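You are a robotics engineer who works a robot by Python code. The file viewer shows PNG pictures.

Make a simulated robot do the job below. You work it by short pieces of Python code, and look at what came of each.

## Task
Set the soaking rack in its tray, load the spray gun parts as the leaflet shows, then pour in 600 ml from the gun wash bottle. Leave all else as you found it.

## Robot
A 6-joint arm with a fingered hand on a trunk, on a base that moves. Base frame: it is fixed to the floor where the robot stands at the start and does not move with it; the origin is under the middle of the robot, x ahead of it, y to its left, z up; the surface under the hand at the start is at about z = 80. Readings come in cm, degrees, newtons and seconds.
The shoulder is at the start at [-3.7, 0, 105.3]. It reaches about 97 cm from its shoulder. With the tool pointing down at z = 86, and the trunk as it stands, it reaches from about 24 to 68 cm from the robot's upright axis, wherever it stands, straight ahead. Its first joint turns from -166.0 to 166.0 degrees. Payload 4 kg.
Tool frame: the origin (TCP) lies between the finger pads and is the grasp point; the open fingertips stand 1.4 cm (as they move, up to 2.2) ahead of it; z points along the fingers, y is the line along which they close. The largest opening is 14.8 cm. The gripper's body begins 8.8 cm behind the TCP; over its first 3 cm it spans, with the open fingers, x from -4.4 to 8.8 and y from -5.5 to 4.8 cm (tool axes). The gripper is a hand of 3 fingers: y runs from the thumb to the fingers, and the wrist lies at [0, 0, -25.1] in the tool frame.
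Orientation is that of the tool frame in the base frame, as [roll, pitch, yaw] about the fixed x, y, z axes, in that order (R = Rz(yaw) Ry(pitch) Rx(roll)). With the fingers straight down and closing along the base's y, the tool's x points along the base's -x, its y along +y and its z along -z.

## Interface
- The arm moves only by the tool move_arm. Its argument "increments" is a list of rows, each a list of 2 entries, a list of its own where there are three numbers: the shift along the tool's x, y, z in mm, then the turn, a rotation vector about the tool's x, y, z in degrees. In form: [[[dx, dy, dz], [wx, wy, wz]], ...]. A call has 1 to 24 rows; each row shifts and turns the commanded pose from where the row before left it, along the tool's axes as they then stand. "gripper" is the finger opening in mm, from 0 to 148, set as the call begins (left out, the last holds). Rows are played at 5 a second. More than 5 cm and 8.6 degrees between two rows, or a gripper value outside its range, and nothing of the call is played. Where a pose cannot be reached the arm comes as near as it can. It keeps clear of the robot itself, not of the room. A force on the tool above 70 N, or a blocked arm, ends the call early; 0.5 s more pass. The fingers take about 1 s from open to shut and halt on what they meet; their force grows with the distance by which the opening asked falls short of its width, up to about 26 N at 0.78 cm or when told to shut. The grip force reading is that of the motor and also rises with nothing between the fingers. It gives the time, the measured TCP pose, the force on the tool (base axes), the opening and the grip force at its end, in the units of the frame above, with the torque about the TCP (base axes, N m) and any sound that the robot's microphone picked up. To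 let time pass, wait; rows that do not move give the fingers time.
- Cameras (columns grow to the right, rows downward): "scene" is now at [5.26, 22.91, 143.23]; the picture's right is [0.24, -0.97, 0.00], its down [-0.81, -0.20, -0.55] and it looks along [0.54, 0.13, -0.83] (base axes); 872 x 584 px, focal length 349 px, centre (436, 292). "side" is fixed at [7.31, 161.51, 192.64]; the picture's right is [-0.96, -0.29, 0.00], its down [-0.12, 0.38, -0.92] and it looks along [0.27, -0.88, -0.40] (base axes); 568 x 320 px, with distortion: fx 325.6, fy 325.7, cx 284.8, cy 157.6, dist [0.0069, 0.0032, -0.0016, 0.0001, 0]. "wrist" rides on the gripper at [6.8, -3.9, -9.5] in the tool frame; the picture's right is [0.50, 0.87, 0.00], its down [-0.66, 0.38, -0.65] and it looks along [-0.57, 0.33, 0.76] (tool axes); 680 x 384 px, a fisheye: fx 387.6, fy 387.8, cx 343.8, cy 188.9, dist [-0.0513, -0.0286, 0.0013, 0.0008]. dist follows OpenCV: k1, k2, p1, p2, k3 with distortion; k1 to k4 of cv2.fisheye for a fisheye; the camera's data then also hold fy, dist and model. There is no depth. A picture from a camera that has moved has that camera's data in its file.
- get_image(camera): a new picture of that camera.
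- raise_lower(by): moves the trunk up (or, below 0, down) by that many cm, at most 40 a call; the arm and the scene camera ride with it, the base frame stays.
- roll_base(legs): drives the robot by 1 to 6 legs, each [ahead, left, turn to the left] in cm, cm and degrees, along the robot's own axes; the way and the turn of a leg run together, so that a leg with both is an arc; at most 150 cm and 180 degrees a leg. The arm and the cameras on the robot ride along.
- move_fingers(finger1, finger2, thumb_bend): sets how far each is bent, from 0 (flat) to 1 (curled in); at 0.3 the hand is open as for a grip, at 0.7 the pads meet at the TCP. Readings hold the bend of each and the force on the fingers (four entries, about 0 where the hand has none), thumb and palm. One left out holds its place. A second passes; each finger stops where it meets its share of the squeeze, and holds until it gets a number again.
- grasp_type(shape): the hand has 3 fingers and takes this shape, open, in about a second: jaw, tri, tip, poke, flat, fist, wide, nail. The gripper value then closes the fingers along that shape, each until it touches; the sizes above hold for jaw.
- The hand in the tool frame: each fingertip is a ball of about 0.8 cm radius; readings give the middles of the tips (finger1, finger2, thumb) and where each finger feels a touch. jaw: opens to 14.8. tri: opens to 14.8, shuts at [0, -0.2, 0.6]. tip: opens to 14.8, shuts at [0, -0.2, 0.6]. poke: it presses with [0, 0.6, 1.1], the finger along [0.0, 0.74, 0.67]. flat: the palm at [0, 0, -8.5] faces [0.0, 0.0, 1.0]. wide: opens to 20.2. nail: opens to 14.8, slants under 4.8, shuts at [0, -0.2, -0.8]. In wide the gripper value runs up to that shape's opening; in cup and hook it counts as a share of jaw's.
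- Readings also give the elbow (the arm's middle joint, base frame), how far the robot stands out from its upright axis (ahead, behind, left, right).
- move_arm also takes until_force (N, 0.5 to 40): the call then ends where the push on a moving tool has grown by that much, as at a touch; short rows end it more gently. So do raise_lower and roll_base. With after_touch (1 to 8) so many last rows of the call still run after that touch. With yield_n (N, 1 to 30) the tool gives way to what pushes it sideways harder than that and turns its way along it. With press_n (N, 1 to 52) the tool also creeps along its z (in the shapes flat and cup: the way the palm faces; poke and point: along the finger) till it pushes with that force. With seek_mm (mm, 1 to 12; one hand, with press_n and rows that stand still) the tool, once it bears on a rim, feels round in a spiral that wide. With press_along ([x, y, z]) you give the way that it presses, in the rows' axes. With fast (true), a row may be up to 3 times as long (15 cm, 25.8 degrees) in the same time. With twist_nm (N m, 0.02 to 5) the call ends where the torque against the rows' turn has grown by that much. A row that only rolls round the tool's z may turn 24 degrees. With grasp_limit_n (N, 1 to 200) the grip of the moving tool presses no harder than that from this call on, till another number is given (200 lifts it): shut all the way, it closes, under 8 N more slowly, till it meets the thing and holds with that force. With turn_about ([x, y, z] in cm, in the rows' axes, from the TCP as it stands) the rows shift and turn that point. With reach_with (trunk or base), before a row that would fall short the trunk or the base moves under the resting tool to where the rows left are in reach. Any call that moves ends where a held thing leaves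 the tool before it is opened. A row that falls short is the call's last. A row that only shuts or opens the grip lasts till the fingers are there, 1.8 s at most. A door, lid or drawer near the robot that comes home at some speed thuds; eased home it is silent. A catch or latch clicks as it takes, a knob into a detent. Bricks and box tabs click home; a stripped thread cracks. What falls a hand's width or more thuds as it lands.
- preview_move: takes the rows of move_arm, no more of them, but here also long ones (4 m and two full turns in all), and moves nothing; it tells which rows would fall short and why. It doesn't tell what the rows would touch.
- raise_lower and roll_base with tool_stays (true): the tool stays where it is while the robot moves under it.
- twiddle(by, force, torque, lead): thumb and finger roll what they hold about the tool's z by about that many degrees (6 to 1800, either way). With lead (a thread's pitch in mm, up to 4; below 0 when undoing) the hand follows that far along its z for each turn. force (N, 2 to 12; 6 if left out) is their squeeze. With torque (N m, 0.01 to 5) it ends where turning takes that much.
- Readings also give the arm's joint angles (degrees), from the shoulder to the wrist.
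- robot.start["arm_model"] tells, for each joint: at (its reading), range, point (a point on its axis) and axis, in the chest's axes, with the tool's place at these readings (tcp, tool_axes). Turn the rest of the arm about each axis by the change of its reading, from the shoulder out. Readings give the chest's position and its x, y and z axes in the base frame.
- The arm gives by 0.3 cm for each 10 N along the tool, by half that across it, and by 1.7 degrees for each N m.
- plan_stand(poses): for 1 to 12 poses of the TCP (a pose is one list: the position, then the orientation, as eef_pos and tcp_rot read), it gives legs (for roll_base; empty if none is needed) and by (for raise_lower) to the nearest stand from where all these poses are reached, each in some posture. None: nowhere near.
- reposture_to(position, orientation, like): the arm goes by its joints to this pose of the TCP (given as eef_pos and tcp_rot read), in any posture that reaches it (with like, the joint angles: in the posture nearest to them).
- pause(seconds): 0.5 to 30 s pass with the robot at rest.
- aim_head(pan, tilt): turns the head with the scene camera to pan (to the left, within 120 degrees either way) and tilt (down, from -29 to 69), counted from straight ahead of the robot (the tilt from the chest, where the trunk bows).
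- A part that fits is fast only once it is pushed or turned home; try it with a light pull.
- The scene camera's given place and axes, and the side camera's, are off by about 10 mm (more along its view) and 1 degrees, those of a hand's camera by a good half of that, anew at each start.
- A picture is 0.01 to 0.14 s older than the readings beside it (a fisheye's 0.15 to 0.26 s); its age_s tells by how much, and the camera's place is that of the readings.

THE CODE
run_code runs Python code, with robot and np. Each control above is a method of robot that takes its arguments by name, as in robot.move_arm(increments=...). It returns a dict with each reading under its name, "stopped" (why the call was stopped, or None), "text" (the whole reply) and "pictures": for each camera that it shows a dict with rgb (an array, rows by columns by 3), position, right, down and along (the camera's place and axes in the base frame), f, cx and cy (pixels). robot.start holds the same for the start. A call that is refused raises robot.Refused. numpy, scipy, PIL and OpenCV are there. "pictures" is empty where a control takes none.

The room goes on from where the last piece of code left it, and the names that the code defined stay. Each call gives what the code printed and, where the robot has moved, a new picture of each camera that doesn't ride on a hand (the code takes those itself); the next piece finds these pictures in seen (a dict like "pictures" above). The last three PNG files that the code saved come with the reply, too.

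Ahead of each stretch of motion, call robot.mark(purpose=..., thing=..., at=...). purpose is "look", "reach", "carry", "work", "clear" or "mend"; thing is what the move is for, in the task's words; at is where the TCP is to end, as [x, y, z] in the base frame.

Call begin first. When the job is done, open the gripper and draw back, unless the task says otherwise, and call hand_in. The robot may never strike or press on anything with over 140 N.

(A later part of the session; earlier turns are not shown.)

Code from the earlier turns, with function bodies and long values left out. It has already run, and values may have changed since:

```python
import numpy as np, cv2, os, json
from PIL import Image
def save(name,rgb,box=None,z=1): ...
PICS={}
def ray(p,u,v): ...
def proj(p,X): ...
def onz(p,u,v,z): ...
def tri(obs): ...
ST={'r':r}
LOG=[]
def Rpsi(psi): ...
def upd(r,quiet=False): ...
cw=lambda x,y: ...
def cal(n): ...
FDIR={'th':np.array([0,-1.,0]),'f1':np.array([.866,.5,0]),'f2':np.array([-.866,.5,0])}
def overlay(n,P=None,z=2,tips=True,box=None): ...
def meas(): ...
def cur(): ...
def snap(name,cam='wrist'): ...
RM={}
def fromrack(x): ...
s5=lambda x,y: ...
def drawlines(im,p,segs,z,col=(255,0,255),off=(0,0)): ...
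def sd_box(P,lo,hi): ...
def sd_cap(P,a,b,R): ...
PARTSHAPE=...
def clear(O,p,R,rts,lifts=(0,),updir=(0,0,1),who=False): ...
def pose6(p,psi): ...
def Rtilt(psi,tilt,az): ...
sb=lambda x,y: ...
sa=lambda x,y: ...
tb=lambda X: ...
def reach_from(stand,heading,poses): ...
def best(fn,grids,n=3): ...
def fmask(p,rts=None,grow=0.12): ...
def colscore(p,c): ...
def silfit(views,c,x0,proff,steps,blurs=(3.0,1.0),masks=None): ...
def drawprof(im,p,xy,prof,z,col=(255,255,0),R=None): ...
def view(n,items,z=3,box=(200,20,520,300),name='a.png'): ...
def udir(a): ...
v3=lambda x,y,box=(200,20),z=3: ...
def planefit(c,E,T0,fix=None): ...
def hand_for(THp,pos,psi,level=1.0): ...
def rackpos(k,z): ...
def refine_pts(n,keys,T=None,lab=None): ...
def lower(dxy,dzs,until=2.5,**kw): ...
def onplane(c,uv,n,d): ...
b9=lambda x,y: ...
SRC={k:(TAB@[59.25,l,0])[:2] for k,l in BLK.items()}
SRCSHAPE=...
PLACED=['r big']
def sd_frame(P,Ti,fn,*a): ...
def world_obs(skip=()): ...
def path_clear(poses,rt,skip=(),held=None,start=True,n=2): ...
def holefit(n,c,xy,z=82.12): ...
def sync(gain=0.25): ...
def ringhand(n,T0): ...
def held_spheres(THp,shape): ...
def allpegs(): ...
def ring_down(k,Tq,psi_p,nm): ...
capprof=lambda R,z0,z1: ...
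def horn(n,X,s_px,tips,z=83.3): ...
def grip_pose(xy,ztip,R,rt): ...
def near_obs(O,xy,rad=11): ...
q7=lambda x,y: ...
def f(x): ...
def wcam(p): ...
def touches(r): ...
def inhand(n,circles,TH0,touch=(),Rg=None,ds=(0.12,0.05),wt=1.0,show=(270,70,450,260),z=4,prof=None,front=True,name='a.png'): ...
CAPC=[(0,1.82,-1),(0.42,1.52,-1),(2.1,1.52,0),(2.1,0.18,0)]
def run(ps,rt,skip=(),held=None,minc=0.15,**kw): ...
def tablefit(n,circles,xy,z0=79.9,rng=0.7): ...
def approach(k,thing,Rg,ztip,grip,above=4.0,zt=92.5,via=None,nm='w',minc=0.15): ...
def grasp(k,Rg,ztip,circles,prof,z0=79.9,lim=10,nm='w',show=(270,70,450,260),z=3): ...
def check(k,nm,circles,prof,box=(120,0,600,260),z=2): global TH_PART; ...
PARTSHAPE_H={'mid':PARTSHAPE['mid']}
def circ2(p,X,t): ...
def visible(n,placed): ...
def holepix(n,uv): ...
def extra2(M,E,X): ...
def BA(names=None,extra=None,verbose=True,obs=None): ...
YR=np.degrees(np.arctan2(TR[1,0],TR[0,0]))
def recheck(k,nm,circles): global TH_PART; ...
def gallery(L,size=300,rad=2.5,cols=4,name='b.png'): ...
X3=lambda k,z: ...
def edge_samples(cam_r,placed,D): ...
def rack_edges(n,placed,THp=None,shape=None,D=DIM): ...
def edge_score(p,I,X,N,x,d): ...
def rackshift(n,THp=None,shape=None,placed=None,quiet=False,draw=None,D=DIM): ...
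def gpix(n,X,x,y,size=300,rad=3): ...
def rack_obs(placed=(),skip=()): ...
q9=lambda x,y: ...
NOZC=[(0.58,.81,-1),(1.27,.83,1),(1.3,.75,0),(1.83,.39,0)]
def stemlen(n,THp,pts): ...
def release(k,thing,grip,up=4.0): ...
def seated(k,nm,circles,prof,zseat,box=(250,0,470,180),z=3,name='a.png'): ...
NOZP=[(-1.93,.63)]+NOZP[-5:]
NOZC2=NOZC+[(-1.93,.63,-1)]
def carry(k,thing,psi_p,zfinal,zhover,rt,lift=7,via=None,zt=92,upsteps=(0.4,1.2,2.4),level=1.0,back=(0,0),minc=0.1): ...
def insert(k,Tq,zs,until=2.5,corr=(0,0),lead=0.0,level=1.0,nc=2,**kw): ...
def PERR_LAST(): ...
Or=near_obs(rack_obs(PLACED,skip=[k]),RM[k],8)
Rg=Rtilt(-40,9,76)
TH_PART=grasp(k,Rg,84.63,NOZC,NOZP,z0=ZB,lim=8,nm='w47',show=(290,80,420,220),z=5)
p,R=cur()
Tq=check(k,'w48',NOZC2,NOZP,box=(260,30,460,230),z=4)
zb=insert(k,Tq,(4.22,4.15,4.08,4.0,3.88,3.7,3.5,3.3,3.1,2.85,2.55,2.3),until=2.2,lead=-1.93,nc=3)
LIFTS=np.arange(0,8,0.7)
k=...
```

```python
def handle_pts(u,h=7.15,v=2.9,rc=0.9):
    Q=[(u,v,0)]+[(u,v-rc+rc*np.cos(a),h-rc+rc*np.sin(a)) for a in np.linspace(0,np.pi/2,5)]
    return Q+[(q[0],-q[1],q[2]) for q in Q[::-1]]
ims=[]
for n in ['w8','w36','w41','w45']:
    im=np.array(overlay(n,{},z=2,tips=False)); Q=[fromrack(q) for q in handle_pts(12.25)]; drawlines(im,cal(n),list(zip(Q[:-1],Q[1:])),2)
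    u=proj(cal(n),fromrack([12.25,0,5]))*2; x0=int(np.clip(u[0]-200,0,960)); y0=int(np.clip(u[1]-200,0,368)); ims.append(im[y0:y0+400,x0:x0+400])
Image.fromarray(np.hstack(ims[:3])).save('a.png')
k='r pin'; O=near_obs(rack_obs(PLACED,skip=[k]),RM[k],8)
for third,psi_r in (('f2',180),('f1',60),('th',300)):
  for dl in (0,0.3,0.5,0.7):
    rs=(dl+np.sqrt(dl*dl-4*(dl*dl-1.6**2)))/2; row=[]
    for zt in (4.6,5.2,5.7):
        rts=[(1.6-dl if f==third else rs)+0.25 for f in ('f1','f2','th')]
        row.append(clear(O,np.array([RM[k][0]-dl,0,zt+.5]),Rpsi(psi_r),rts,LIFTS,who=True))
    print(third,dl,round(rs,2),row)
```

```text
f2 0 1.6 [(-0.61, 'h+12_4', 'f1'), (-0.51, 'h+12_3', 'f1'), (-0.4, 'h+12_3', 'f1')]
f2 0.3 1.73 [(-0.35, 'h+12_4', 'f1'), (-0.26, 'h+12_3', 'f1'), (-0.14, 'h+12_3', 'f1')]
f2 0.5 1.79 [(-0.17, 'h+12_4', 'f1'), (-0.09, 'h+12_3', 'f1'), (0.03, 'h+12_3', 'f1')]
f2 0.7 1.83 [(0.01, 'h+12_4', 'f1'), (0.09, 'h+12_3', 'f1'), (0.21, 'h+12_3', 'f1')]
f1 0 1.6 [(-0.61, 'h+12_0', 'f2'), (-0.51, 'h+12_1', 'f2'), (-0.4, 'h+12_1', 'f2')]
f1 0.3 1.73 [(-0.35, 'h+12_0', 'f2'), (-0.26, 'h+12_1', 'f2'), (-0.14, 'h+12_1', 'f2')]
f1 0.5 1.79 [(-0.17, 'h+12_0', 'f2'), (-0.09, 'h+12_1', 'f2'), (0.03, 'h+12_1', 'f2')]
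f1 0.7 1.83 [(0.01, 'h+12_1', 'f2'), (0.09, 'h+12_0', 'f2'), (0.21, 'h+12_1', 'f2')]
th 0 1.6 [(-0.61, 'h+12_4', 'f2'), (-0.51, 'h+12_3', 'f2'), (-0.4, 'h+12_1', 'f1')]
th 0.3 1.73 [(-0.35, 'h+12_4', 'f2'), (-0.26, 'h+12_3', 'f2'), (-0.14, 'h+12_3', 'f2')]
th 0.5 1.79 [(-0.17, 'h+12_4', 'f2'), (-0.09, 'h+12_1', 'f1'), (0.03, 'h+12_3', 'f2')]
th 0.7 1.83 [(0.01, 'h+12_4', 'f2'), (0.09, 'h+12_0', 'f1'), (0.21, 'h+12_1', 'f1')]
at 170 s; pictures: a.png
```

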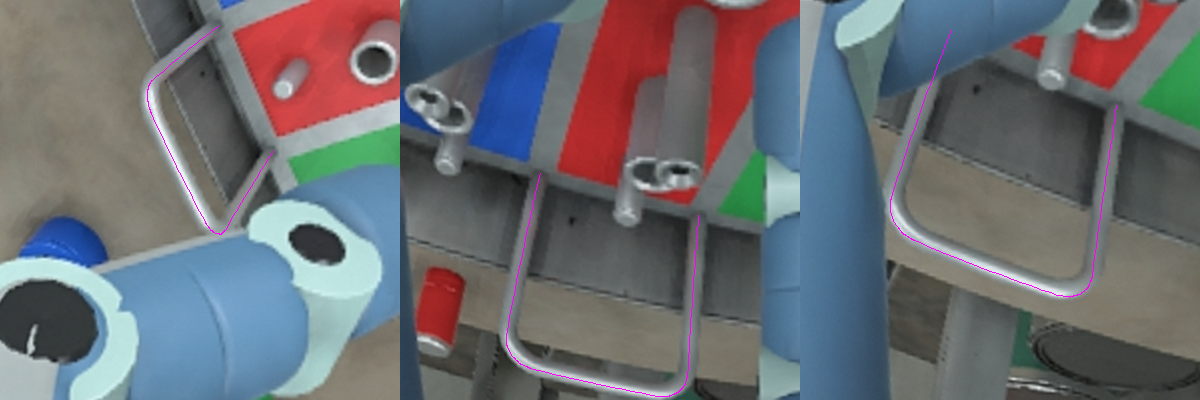

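```python
import inspect
from PIL import Image
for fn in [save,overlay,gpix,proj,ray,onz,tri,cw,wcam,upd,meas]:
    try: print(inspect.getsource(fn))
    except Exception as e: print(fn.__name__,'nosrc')
snap('s50','scene'); snap('d50','side'); snap('w50')
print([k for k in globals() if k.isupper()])
```

```text
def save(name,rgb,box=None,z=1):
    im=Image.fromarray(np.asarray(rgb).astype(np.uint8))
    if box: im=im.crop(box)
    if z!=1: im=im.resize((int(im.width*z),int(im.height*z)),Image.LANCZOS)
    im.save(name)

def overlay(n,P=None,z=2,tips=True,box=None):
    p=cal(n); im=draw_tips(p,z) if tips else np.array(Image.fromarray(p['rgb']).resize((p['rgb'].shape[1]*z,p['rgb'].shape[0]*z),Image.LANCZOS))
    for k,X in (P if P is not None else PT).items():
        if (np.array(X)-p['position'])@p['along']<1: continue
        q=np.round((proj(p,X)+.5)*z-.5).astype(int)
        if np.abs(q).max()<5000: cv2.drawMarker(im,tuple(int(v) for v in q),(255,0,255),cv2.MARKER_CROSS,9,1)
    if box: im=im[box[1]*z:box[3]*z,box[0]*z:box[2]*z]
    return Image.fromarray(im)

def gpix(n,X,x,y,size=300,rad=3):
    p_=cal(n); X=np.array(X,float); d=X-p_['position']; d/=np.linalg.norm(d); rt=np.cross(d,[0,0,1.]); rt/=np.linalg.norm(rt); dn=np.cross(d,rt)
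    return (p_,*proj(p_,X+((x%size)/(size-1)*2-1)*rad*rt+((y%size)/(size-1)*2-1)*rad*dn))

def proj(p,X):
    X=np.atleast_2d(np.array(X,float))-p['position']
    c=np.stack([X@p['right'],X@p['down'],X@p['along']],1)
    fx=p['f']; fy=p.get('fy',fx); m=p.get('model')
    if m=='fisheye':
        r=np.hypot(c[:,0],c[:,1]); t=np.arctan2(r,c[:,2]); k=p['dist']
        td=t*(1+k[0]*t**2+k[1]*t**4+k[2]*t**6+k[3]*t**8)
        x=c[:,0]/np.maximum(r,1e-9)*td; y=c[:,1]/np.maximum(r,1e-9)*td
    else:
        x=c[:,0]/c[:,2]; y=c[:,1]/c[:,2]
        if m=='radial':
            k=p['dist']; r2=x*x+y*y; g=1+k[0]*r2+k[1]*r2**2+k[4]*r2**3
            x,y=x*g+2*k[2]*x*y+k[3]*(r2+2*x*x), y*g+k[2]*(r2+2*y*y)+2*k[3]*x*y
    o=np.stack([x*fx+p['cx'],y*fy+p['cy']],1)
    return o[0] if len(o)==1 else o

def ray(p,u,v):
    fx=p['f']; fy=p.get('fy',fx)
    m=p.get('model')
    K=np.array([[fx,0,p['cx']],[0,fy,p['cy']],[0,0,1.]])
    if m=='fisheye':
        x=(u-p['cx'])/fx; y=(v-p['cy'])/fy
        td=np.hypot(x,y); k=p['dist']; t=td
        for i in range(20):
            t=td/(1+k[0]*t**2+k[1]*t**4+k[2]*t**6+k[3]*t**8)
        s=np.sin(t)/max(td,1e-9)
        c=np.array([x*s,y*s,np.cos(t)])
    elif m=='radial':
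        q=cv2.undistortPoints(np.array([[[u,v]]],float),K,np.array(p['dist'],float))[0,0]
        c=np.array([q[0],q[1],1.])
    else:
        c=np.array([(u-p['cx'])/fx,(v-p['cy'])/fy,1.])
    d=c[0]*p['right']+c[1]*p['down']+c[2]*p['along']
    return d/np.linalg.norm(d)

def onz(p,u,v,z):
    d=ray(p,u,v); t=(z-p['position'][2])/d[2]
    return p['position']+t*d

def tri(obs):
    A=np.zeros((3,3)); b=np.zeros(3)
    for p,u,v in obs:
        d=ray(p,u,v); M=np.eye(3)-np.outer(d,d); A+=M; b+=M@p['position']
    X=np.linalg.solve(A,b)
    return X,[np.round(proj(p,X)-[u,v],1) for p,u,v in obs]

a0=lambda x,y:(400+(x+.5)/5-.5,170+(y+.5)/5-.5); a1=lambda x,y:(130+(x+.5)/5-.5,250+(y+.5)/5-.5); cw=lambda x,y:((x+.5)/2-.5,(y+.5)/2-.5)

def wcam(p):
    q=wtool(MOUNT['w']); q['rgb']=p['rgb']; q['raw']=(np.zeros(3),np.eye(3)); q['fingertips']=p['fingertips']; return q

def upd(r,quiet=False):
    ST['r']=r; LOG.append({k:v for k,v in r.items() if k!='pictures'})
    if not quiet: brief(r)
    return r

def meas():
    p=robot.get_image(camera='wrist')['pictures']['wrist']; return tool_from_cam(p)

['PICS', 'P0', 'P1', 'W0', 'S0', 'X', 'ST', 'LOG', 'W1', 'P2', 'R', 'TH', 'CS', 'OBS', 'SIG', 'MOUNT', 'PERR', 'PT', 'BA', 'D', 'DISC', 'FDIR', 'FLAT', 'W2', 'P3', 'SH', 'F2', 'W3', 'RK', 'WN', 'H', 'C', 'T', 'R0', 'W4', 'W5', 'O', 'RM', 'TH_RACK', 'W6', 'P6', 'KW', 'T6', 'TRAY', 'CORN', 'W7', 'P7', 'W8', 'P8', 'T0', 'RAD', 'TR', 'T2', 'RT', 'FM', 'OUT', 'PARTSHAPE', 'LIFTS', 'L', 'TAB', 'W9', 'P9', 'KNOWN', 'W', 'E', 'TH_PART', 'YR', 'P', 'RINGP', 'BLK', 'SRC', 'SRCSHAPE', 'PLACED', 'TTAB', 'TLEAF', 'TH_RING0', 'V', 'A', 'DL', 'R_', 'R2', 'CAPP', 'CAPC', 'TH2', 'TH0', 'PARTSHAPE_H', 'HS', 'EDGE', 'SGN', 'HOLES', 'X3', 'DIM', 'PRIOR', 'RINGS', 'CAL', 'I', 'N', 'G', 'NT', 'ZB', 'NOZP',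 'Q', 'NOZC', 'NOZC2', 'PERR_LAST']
at 170 s; pictures: none, as the robot has not moved
```

```python
print(NOZC,NOZP,CAPC)
save('a.png',PICS['s50']['rgb'],z=2); save('b.png',PICS['w50']['rgb'],z=2); save('c.png',PICS['d50']['rgb'],z=2)
print(list(PICS))
```

```text
[(0.58, 0.81, -1), (1.27, 0.83, 1), (1.3, 0.75, 0), (1.83, 0.39, 0)] [(-1.93, 0.63), (0, 1.04), (0.58, 0.82), (1.27, 0.83), (1.3, 0.75), (1.83, 0.39)] [(0, 1.82, -1), (0.42, 1.52, -1), (2.1, 1.52, 0), (2.1, 0.18, 0)]
['scene0', 'wrist0', 'side0', 'scene1', 'w1', 's2', 'w2', 's3', 'w2b', 'w3', 'w4', 'w5', 'w6', 's6', 'w7', 's7', 'w8', 's8', 'w9', 's9', 'w10', 'w11', 'w12', 's12', 'w13', 'w14', 'w15', 'w16', 'w17', 'w18', 'w19a', 'w19', 'w20', 'w21', 'w22', 'w23a', 'w23', 's23', 'w24', 'w25', 'w26', 'w27', 'w28', 's28', 'w29', 'w30', 'w31', 'w32', 'w33', 'w34', 'w35', 'w36', 'w37', 'w38', 'w39', 's39', 'w40', 'w41', 'w42', 'w43', 'w44', 'w45', 'w46', 's46', 'w47', 'w48', 'w49', 's50', 'd50', 'w50']
at 170 s; pictures: a.png, b.png, c.png
```

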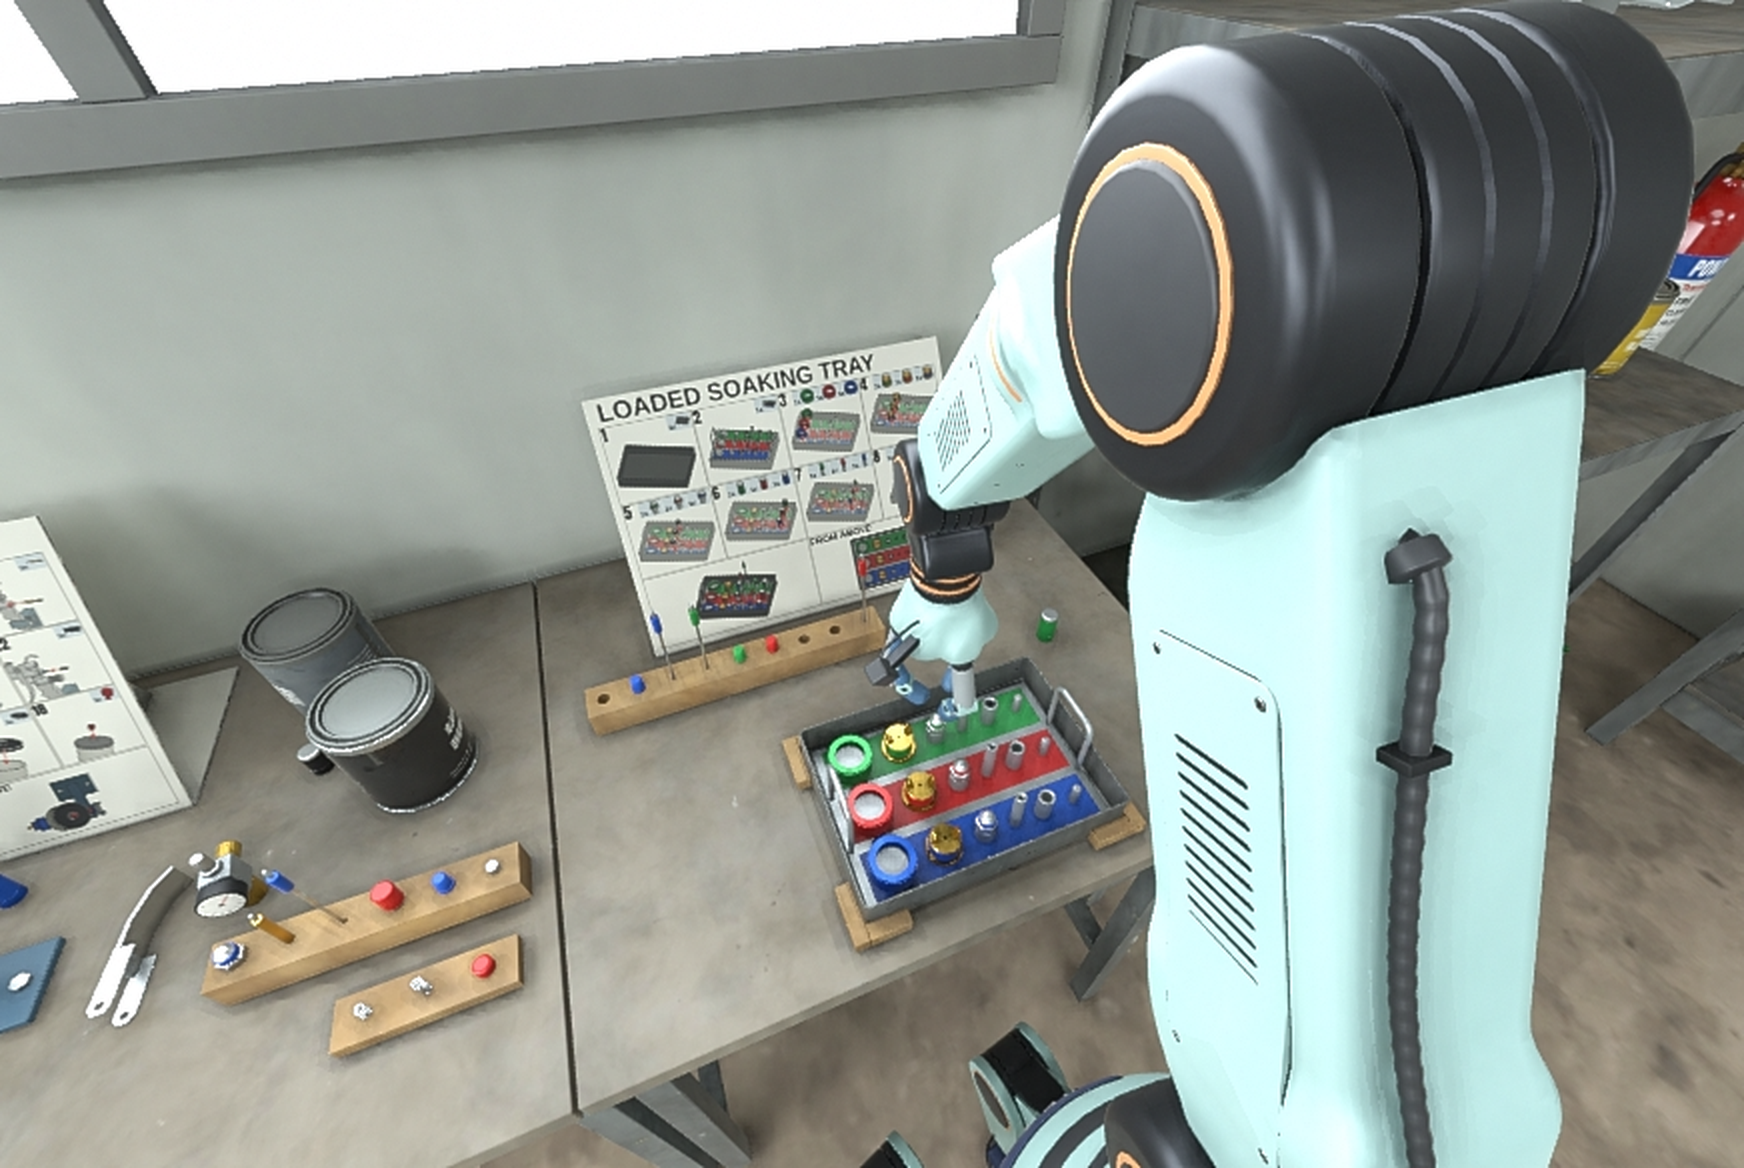

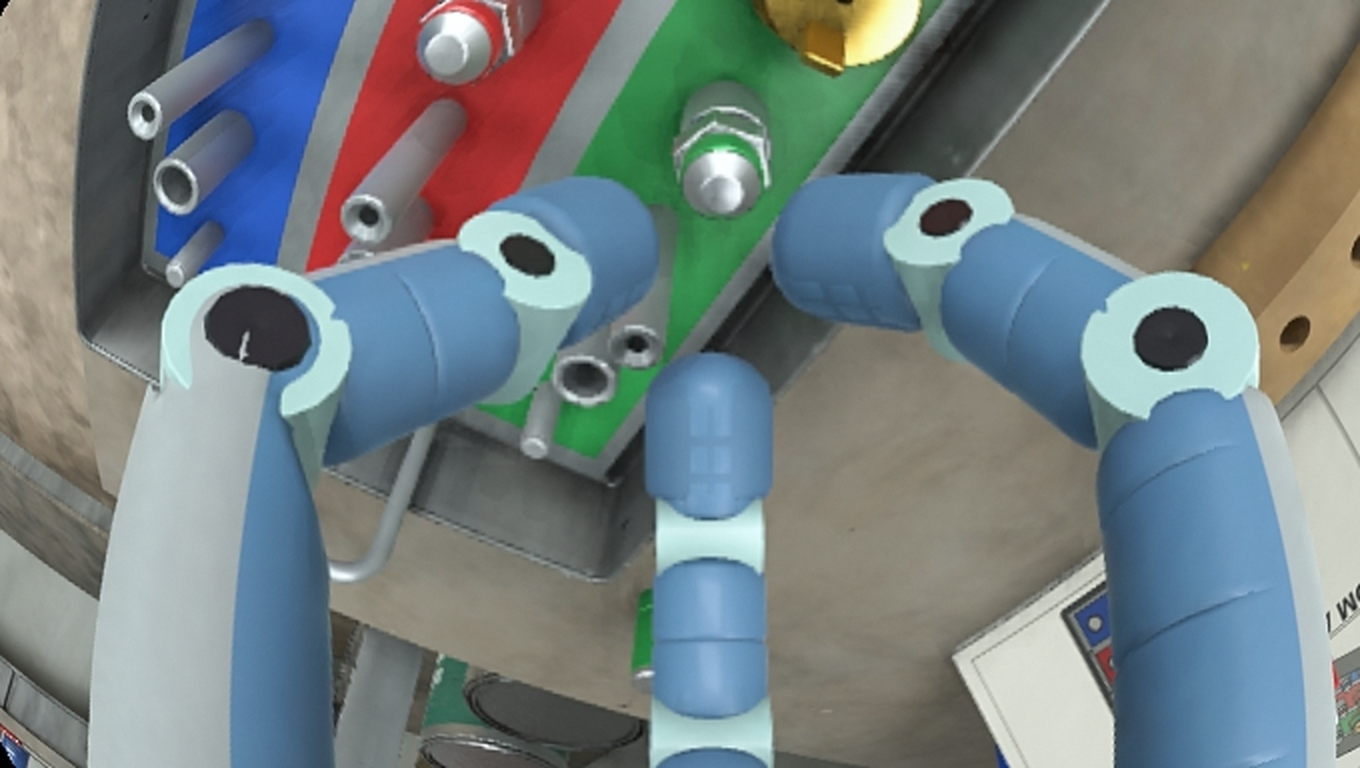

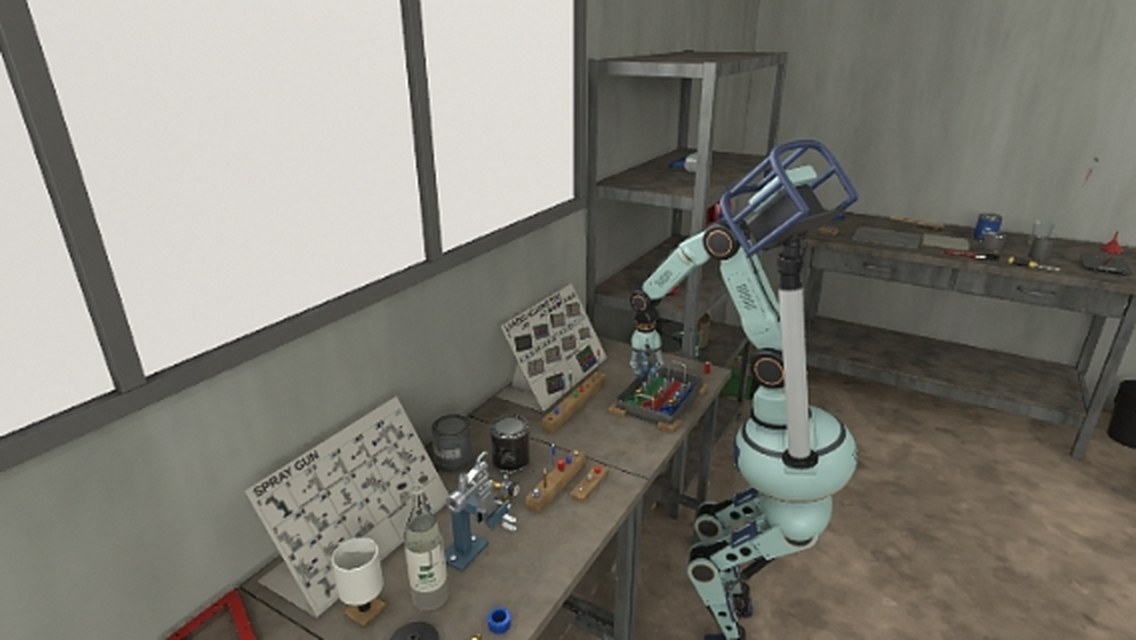

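```python
SRC['g pin']=np.array([42.57,-43.24]); SRC['r pin']=np.array([20.6,-44.49]); SRC['b pin']=np.array([65.6,-51.1])
PARTSHAPE_H['pin']=[(1.03,0,4.2)]
print(ST['r']['text'])
B=np.array([(b,np.hypot(*f[:2]),f[2]) for l in LOG for b,f in zip(l['bend'],l['fingertips'])]); B=B[np.argsort(B[:,0])]
print(np.round(B[::max(1,len(B)//40)],2).tolist())
O=near_obs(rack_obs(PLACED+['g pin'],skip=['r pin']),RM['r pin'][:2])
def offc(dl,ht,lean,op=0.0):
    D_=1.62+op; r=(dl+np.sqrt(4*D_**2-3*dl**2))/2; r3=max(D_+.1-dl,0.85)
    R=Rtilt(180,lean,180); p=np.array([RM['r pin'][0],0,ht])+R@(FDIR['f2']*dl-[0,0,.5])
    return clear(O,p,R,[r,r3,r],(0,.5,1,1.5,2,3),who=True)
for lean in (0,3,6):
  for dl in (0,.5,.65,.8,.9):
    print(lean,dl,[(offc(dl,h,lean)[0],offc(dl,h,lean,.35)[0]) for h in (3.6,4.1,4.6,5.1)],offc(dl,4.1,lean)[1:])
```

```text
clock: 170.1
eef_pos: [38.82, -22.74, 89.02]
tcp_rot: [-177.4, 0.9, 76.0]
force: [0.7, 0.0, 0.0]
mean force: [0.02, -0.23, 0.31]
ft_torque: [-0.02, -0.03, 0.0]
width: 2.05
grip_force: 0.0
shape: jaw
bend: [0.65, 0.65, 0.65]
finger forces: [0.0, 0.1, 0.0, 0.0, 0.0, 0.0]
fingertips: [[1.6, 0.86, 0.58], [-1.48, 0.8, 0.62], [0.03, -1.83, 0.63]]
joint angles: [19.6, 12.3, 0.0, 119.2, 3.5, 41.4, -7.9]
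elbow: [16.97, -13.13, 138.42]
joints allow a turn about the tool's z of: [180.0, -160.0]
trunk travel left (down, up): [-20.4, 11.3]
robot x, y, heading: [3.76, -9.3, -0.3]
stands out: [42.1, 30.8, 36.1, 26.0]
chest position: [-3.0, -9.21, 105.73]
chest axes: [[0.9842, 0.0, -0.1773], [0.0, 1.0, 0.0], [0.1773, 0.0, 0.9842]]
head pan, tilt: [-35.1, 45.0]
[[0.48, 4.73, 0.63], [0.52, 4.14, 0.6], [0.58, 3.02, 0.63], [0.58, 3.02, 0.63], [0.59, 2.87, 0.62], [0.59, 2.87, 0.64], [0.61, 2.36, 0.6], [0.62, 2.26, 0.52], [0.62, 2.23, 0.57], [0.62, 2.15, 0.55], [0.62, 2.39, 0.61], [0.63, 2.12, 0.64], [0.63, 2.12, 0.64], [0.63, 1.89, 0.58], [0.63, 1.97, 0.49], [0.63, 1.98, 0.56], [0.63, 2.02, 0.58], [0.63, 1.97, 0.43], [0.63, 1.99, 0.52], [0.63, 2.06, 0.68], [0.63, 2.12, 0.61], [0.63, 2.2, 0.66], [0.64, 1.91, 0.61], [0.64, 2.03, 0.56], [0.64, 2.03, 0.56], [0.64, 1.94, 0.64], [0.64, 1.82, 0.62], [0.64, 1.96, 0.6], [0.64, 1.96, 0.53], [0.65, 1.82, 0.58], [0.65, 1.76, 0.72], [0.66, 1.47, 0.54], [0.66, 1.54, 0.5], [0.67, 1.3, 0.62], [0.67, 1.32, 0.41], [0.67, 1.32, 0.41], [0.67, 1.14, 0.57], [0.67, 0.93, 0.31], [0.68, 0.78, 0.41], [0.68, 1.26, 0.45], [0.69, 0.8, 0.52], [0.7, 0.88, 0.35], [0.7, 0.9, 0.45], [0.71, 0.7, 0.56]]
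0 0 [(-0.63, -0.63), (-0.62, -0.63), (-0.56, -0.63), (-0.49, -0.57)] ('h+12_4', 'f1')
0 0.5 [(-0.19, -0.2), (-0.18, -0.2), (-0.13, -0.19), (-0.06, -0.14)] ('h+12_4', 'f1')
0 0.65 [(-0.06, -0.13), (-0.05, -0.07), (0.0, -0.06), (0.07, -0.0)] ('h+12_3', 'f1')
0 0.8 [(0.07, -0.13), (0.09, 0.06), (0.14, 0.08), (0.21, 0.13)] ('h+12_4', 'f1')
0 0.9 [(0.1, -0.13), (0.18, 0.15), (0.24, 0.17), (0.31, 0.22)] ('h+12_3', 'f1')
3 0 [(-0.51, -0.55), (-0.49, -0.55), (-0.43, -0.55), (-0.38, -0.47)] ('h+12_4', 'f1')
3 0.5 [(-0.06, -0.21), (-0.05, -0.11), (-0.01, -0.11), (0.04, -0.05)] ('h+12_4', 'f1')
3 0.65 [(0.04, -0.21), (0.08, 0.03), (0.12, 0.03), (0.18, 0.08)] ('h+12_3', 'f1')
3 0.8 [(0.04, -0.21), (0.22, 0.17), (0.26, 0.17), (0.31, 0.22)] ('h+12_4', 'f1')
3 0.9 [(0.02, -0.21), (0.31, 0.2), (0.35, 0.26), (0.41, 0.32)] ('h+12_3', 'f1')
6 0 [(-0.38, -0.45), (-0.37, -0.45), (-0.34, -0.45), (-0.26, -0.37)] ('h+12_4', 'f1')
6 0.5 [(-0.04, -0.28), (0.07, -0.01), (0.08, -0.01), (0.15, 0.04)] ('h+12_4', 'f1')
6 0.65 [(-0.04, -0.28), (0.2, 0.1), (0.22, 0.12), (0.28, 0.18)] ('h+12_4', 'f1')
6 0.8 [(-0.04, -0.28), (0.34, 0.1), (0.36, 0.26), (0.41, 0.31)] ('r sock2', 'f2')
6 0.9 [(-0.07, -0.28), (0.32, 0.1), (0.46, 0.35), (0.51, 0.4)] ('r sock2', 'f2')
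at 170 s; pictures: none, as the robot has not moved
```

```python
O=near_obs(rack_obs(PLACED,skip=['g pin']),RM['g pin'][:2])
for h in (3.3,3.6,4.0):
    print(h,best(lambda psi:clear(O,*grip_pose(RM['g pin'][:2],h,Rpsi(psi),1.6),1.6,LIFTS,who=True),[range(20,50,5)],2),best(lambda psi:clear(O,*grip_pose(RM['g pin'][:2],h,Rpsi(psi),1.6),2.1,LIFTS,who=True),[range(20,50,5)],2))
sync(); Rg=Rpsi(-70)
W=approach('g pin','green knob',Rg,83.3,40,above=4.0,zt=93,nm='w51')
KNP=[(0,1.03),(3.6,1.03),(4.15,0.9)]
view('w51',[(np.array([*SRC['g pin'],79.9]),KNP,(255,0,255),np.eye(3))],box=(260,20,440,200),z=5)
save('b.png',W['rgb'],z=2)
```

```text
3.3 [((0.22, 'wall+u', 'f2'), (35,)), ((0.21, 'g sock2', 'f1'), (40,))] [((-0.08, 'g sock2', 'f1'), (40,)), ((-0.09, 'wall+u', 'f2'), (35,))]
3.6 [((0.4, 'wall+u', 'f2'), (35,)), ((0.38, 'g sock2', 'f1'), (40,))] [((0.08, 'wall+u', 'f2'), (35,)), ((0.08, 'g sock2', 'f1'), (40,))]
4.0 [((0.63, 'wall+u', 'f2'), (35,)), ((0.55, 'wall+u', 'f2'), (30,))] [((0.36, 'g sock2', 'f1'), (40,)), ((0.32, 'wall+u', 'f2'), (35,))]
rows 10 clear [(2.68, 'src g pin 0', 'f1'), (2.87, 'g tube', 'f2')]
t 172.7 p [42.64, -43.46, 87.86] psi -70.1 zax [0.001, -0.002, -1.0] F [-0.4, -0.1, -0.5] T [-0.01, 0.04, 0.0] w 4.02 g 0.1 ff [0.1, 0.0, 0.0]   ['mean force: [-0.16, -0.16, 0.38]', "joints allow a turn about the tool's z of: [200.0, -130.0]"]
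[ 0.02 -0.28  0.09] [40.2, 30.0, 0.0, 92.6, 8.5, 49.8, -35.0]
at 173 s; pictures: scene, side, a.png, b.png
```

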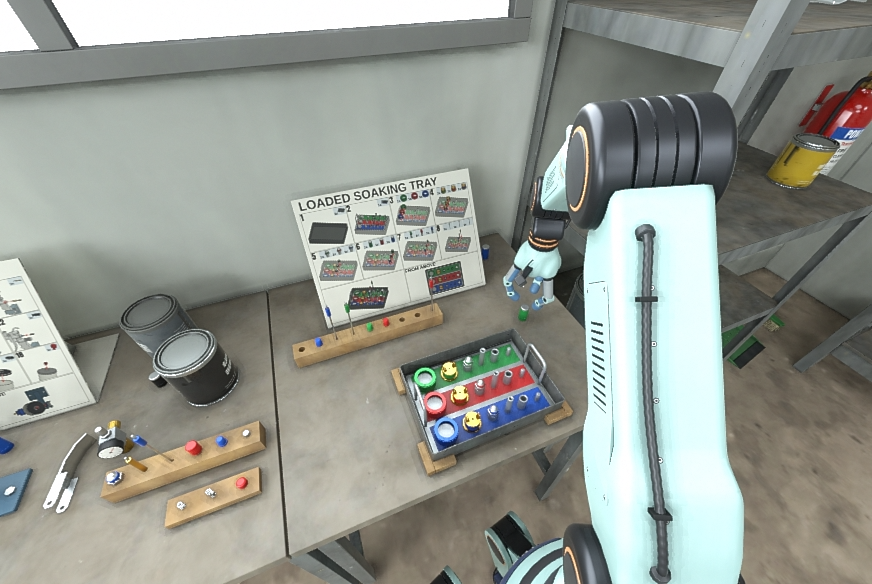

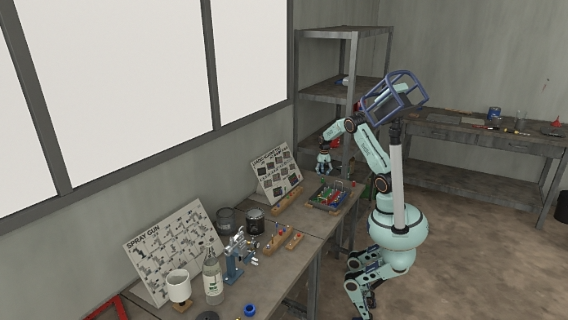

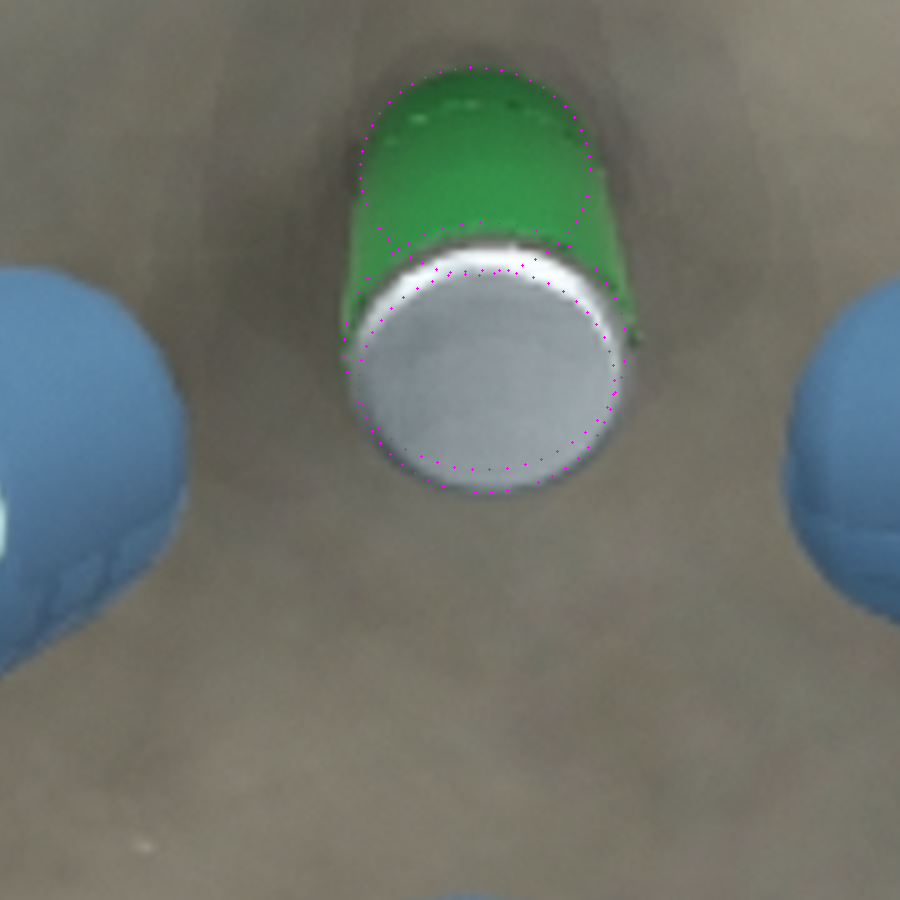

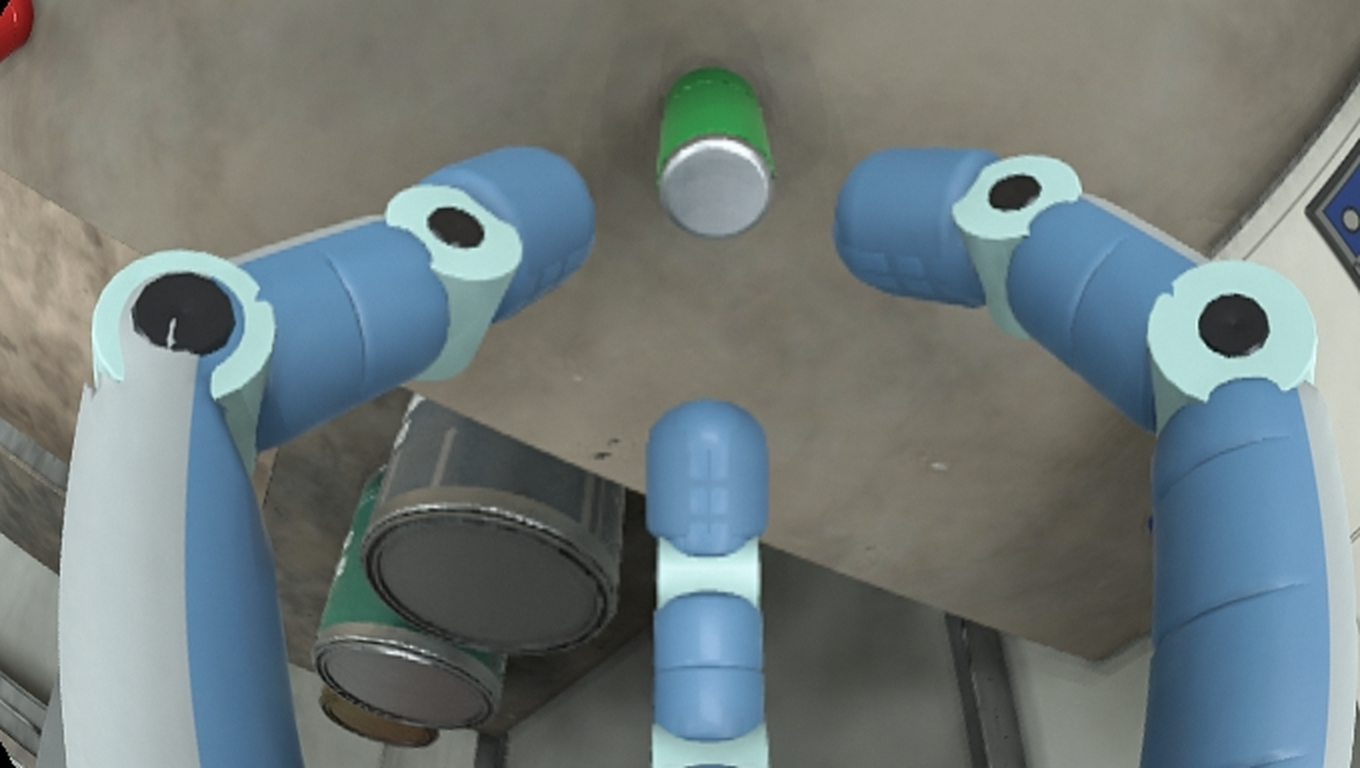

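```python
p=cal('w51'); px=lambda x,y:(260+(x+.5)/5-.5,20+(y+.5)/5-.5)
xy=tablefit('w51',[(0,1.03,-1)],SRC['g pin'],rng=0.3)
for z in (83.3,83.5,83.7,83.9,84.1):
    a,b,c,d,e=[onz(p,*px(*q),z) for q in [(490,491),(487,268),(487,240),(350,375),(630,370)]]
    v=np.array([np.cos(np.radians(-70)),np.sin(np.radians(-70))])
    print(z,'far',round((a[:2]-xy)@v,2),'near top',round((b[:2]-xy)@v,2),'near green',round((c[:2]-xy)@v,2),'width',np.linalg.norm(d-e).round(2))
gallery([(n,[*SRC['g pin'],82]) for n in ('w51','s50','w50','w49')],size=400,rad=3)
```

```text
found at [ 42.6  -43.23] moved [0.03 0.01] score 5.3
83.3 far 1.34 near top -0.57 near green -0.8 width 2.09
83.5 far 1.22 near top -0.66 near green -0.89 width 2.06
83.7 far 1.1 near top -0.75 near green -0.97 width 2.03
83.9 far 0.98 near top -0.85 near green -1.06 width 2.0
84.1 far 0.86 near top -0.94 near green -1.15 width 1.97
at 173 s; pictures: b.png
```

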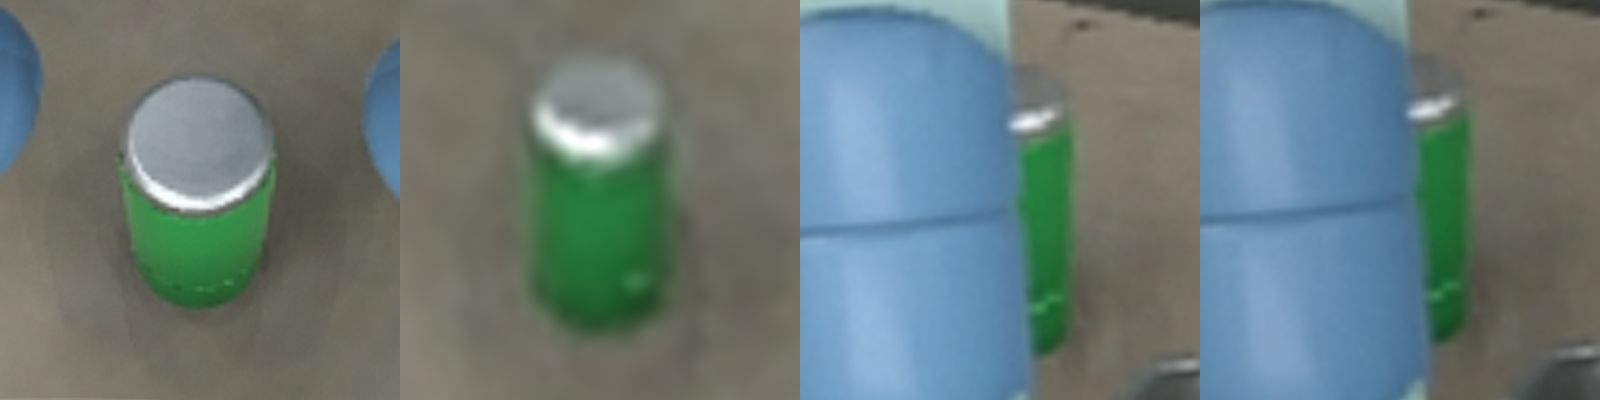

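```python
KNC=[(0,1.03,-1),(3.83,1.02,-1),(4.08,0.9,0)]; KNP=[(0,1.03),(3.83,1.02),(4.08,0.9)]
SRC['g pin']=tablefit('w51',KNC,SRC['g pin'],rng=0.2); PARTSHAPE['pin']=[(1.08,0,4.1)]; PARTSHAPE_H['pin']=[(1.08,0,4.1)]
TH_PART=grasp('g pin',Rg,83.15,KNC,KNP,lim=8,nm='w52',show=(270,60,450,260),z=4)
print(ST['r']['text'])
```

```text
found at [ 42.62 -43.27] moved [ 0.05 -0.03] score 6.4
t 174.1 p [42.53, -43.23, 83.78] psi -70.1 zax [0.001, -0.002, -1.0] F [0.9, 0.3, 0.0] T [-0.01, -0.02, 0.02] w 4.02 g 0.0 ff [0.1, 0.1, 0.0]   ["joints allow a turn about the tool's z of: [200.0, -130.0]"]
t 175.9 p [42.53, -43.24, 83.79] psi -70.1 zax [0.001, -0.002, -1.0] F [-0.6, -0.2, -0.1] T [-0.02, -0.01, -0.01] w 1.78 g 8.1 ff [6.4, 6.7, 0.0]   ['mean force: [0.01, 0.1, 0.35]', 'touch: [[0.98, 0.49, 0.51], [-1.0, 0.51, 0.46], [-0.03, -0.88, 0.49]]', "joints allow a turn about the tool's z of: [200.0, -130.0]"]
expected [0.   0.   3.75]
in hand: origin [-0.    0.06  3.7 ] axis [-0.023, 0.02, -1.0] changed 1.8 deg score 6.44 touch r [1.12, 1.0, 1.0]
clock: 175.9
eef_pos: [42.53, -43.24, 83.79]
tcp_rot: [179.9, 0.1, 79.9]
force: [-0.6, -0.2, -0.1]
mean force: [0.01, 0.1, 0.35]
ft_torque: [-0.02, -0.01, -0.01]
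width: 1.78
grip_force: 8.1
shape: jaw
bend: [0.66, 0.65, 0.66]
finger forces: [6.4, 6.7, 0.0, 0.0, 6.8, 0.0]
fingertips: [[1.42, 0.89, 0.45], [-1.54, 0.9, 0.52], [0.01, -1.54, 0.5]]
touch: [[0.98, 0.49, 0.51], [-1.0, 0.51, 0.46], [-0.03, -0.88, 0.49]]
joint angles: [39.5, 33.5, 0.0, 94.2, 9.2, 44.6, -35.3]
elbow: [23.14, -24.11, 130.71]
joints allow a turn about the tool's z of: [200.0, -130.0]
trunk travel left (down, up): [-20.4, 11.3]
robot x, y, heading: [3.76, -9.3, -0.3]
stands out: [44.9, 30.8, 36.1, 40.0]
chest position: [-3.01, -9.21, 105.73]
chest axes: [[0.9842, 0.0, -0.1773], [0.0, 1.0, 0.0], [0.1773, 0.0, 0.9842]]
head pan, tilt: [-35.1, 45.0]
at 176 s; pictures: scene, side, a.png
```

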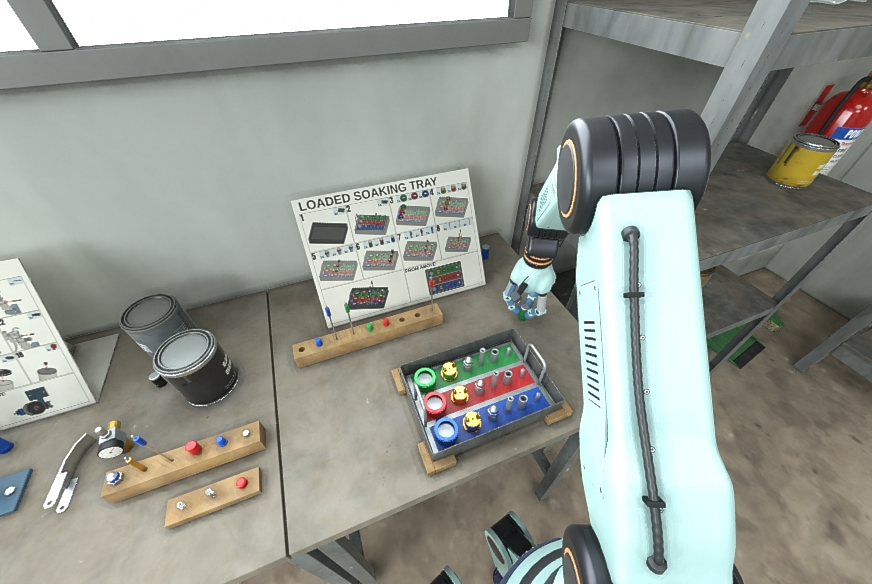

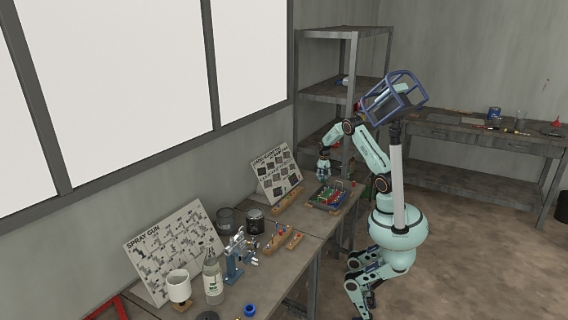

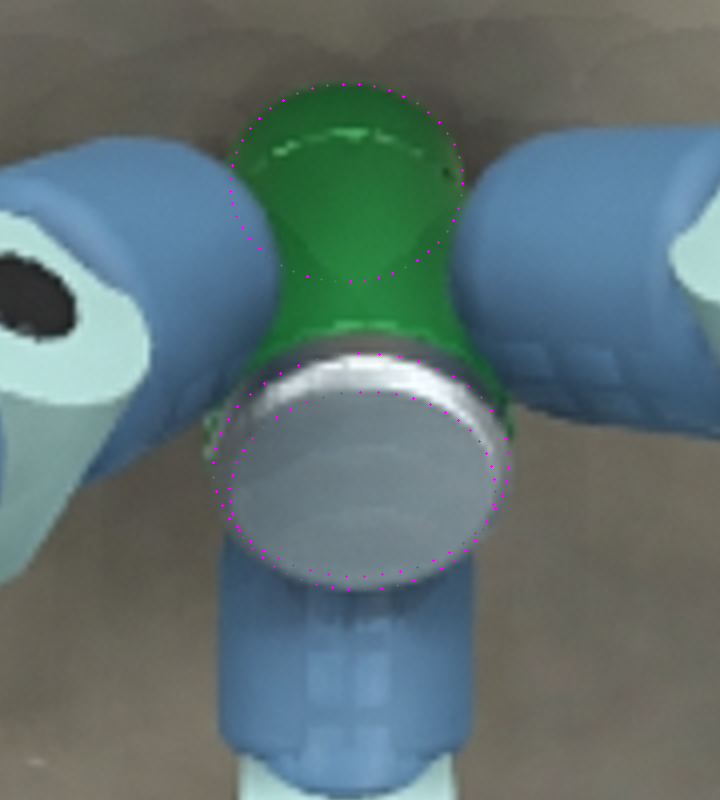

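```python
r=carry('g pin','green knob',35+YR,0.3,3.1,1.65,lift=8,zt=92.5)
Tq=check('g pin','w53',KNC,KNP,box=(160,0,560,300),z=3)
```

```text
[(1.19, 'h+12_0', 'th', np.float64(0.95)), (1.19, 'h+12_1', 'th', np.float64(0.95))]
rows 12 clear [(1.19, 'h+12_0', 'th'), (1.19, 'h+12_1', 'th')]
t 178.8 p [36.2, -31.93, 87.61] psi -69.6 zax [0.015, -0.029, -0.999] F [0.2, 0.5, 0.5] T [0.0, 0.0, 0.03] w 1.7 g 7.6 ff [6.1, 6.3, 0.0]   ['mean force: [0.38, -0.08, -0.45]', 'touch: [[0.97, 0.52, 0.52], [-1.04, 0.46, 0.52], [-0.05, -0.9, 0.64]]', "joints allow a turn about the tool's z of: [200.0, -140.0]"]
in hand: origin [-0.01  0.08  3.72] axis [-0.023, 0.009, -1.0] changed 0.6 deg score 6.66 touch r [1.13, 1.02, 1.01]
w53 rack shift [ 0.08 -0.04 -0.01  0.04] mean score 5.6 n 112
part at [9.79 5.84 3.08] target [9.87 5.81 2.18] axis [-0.01, 0.003, 1.0]
at 179 s; pictures: scene, side, a.png
```

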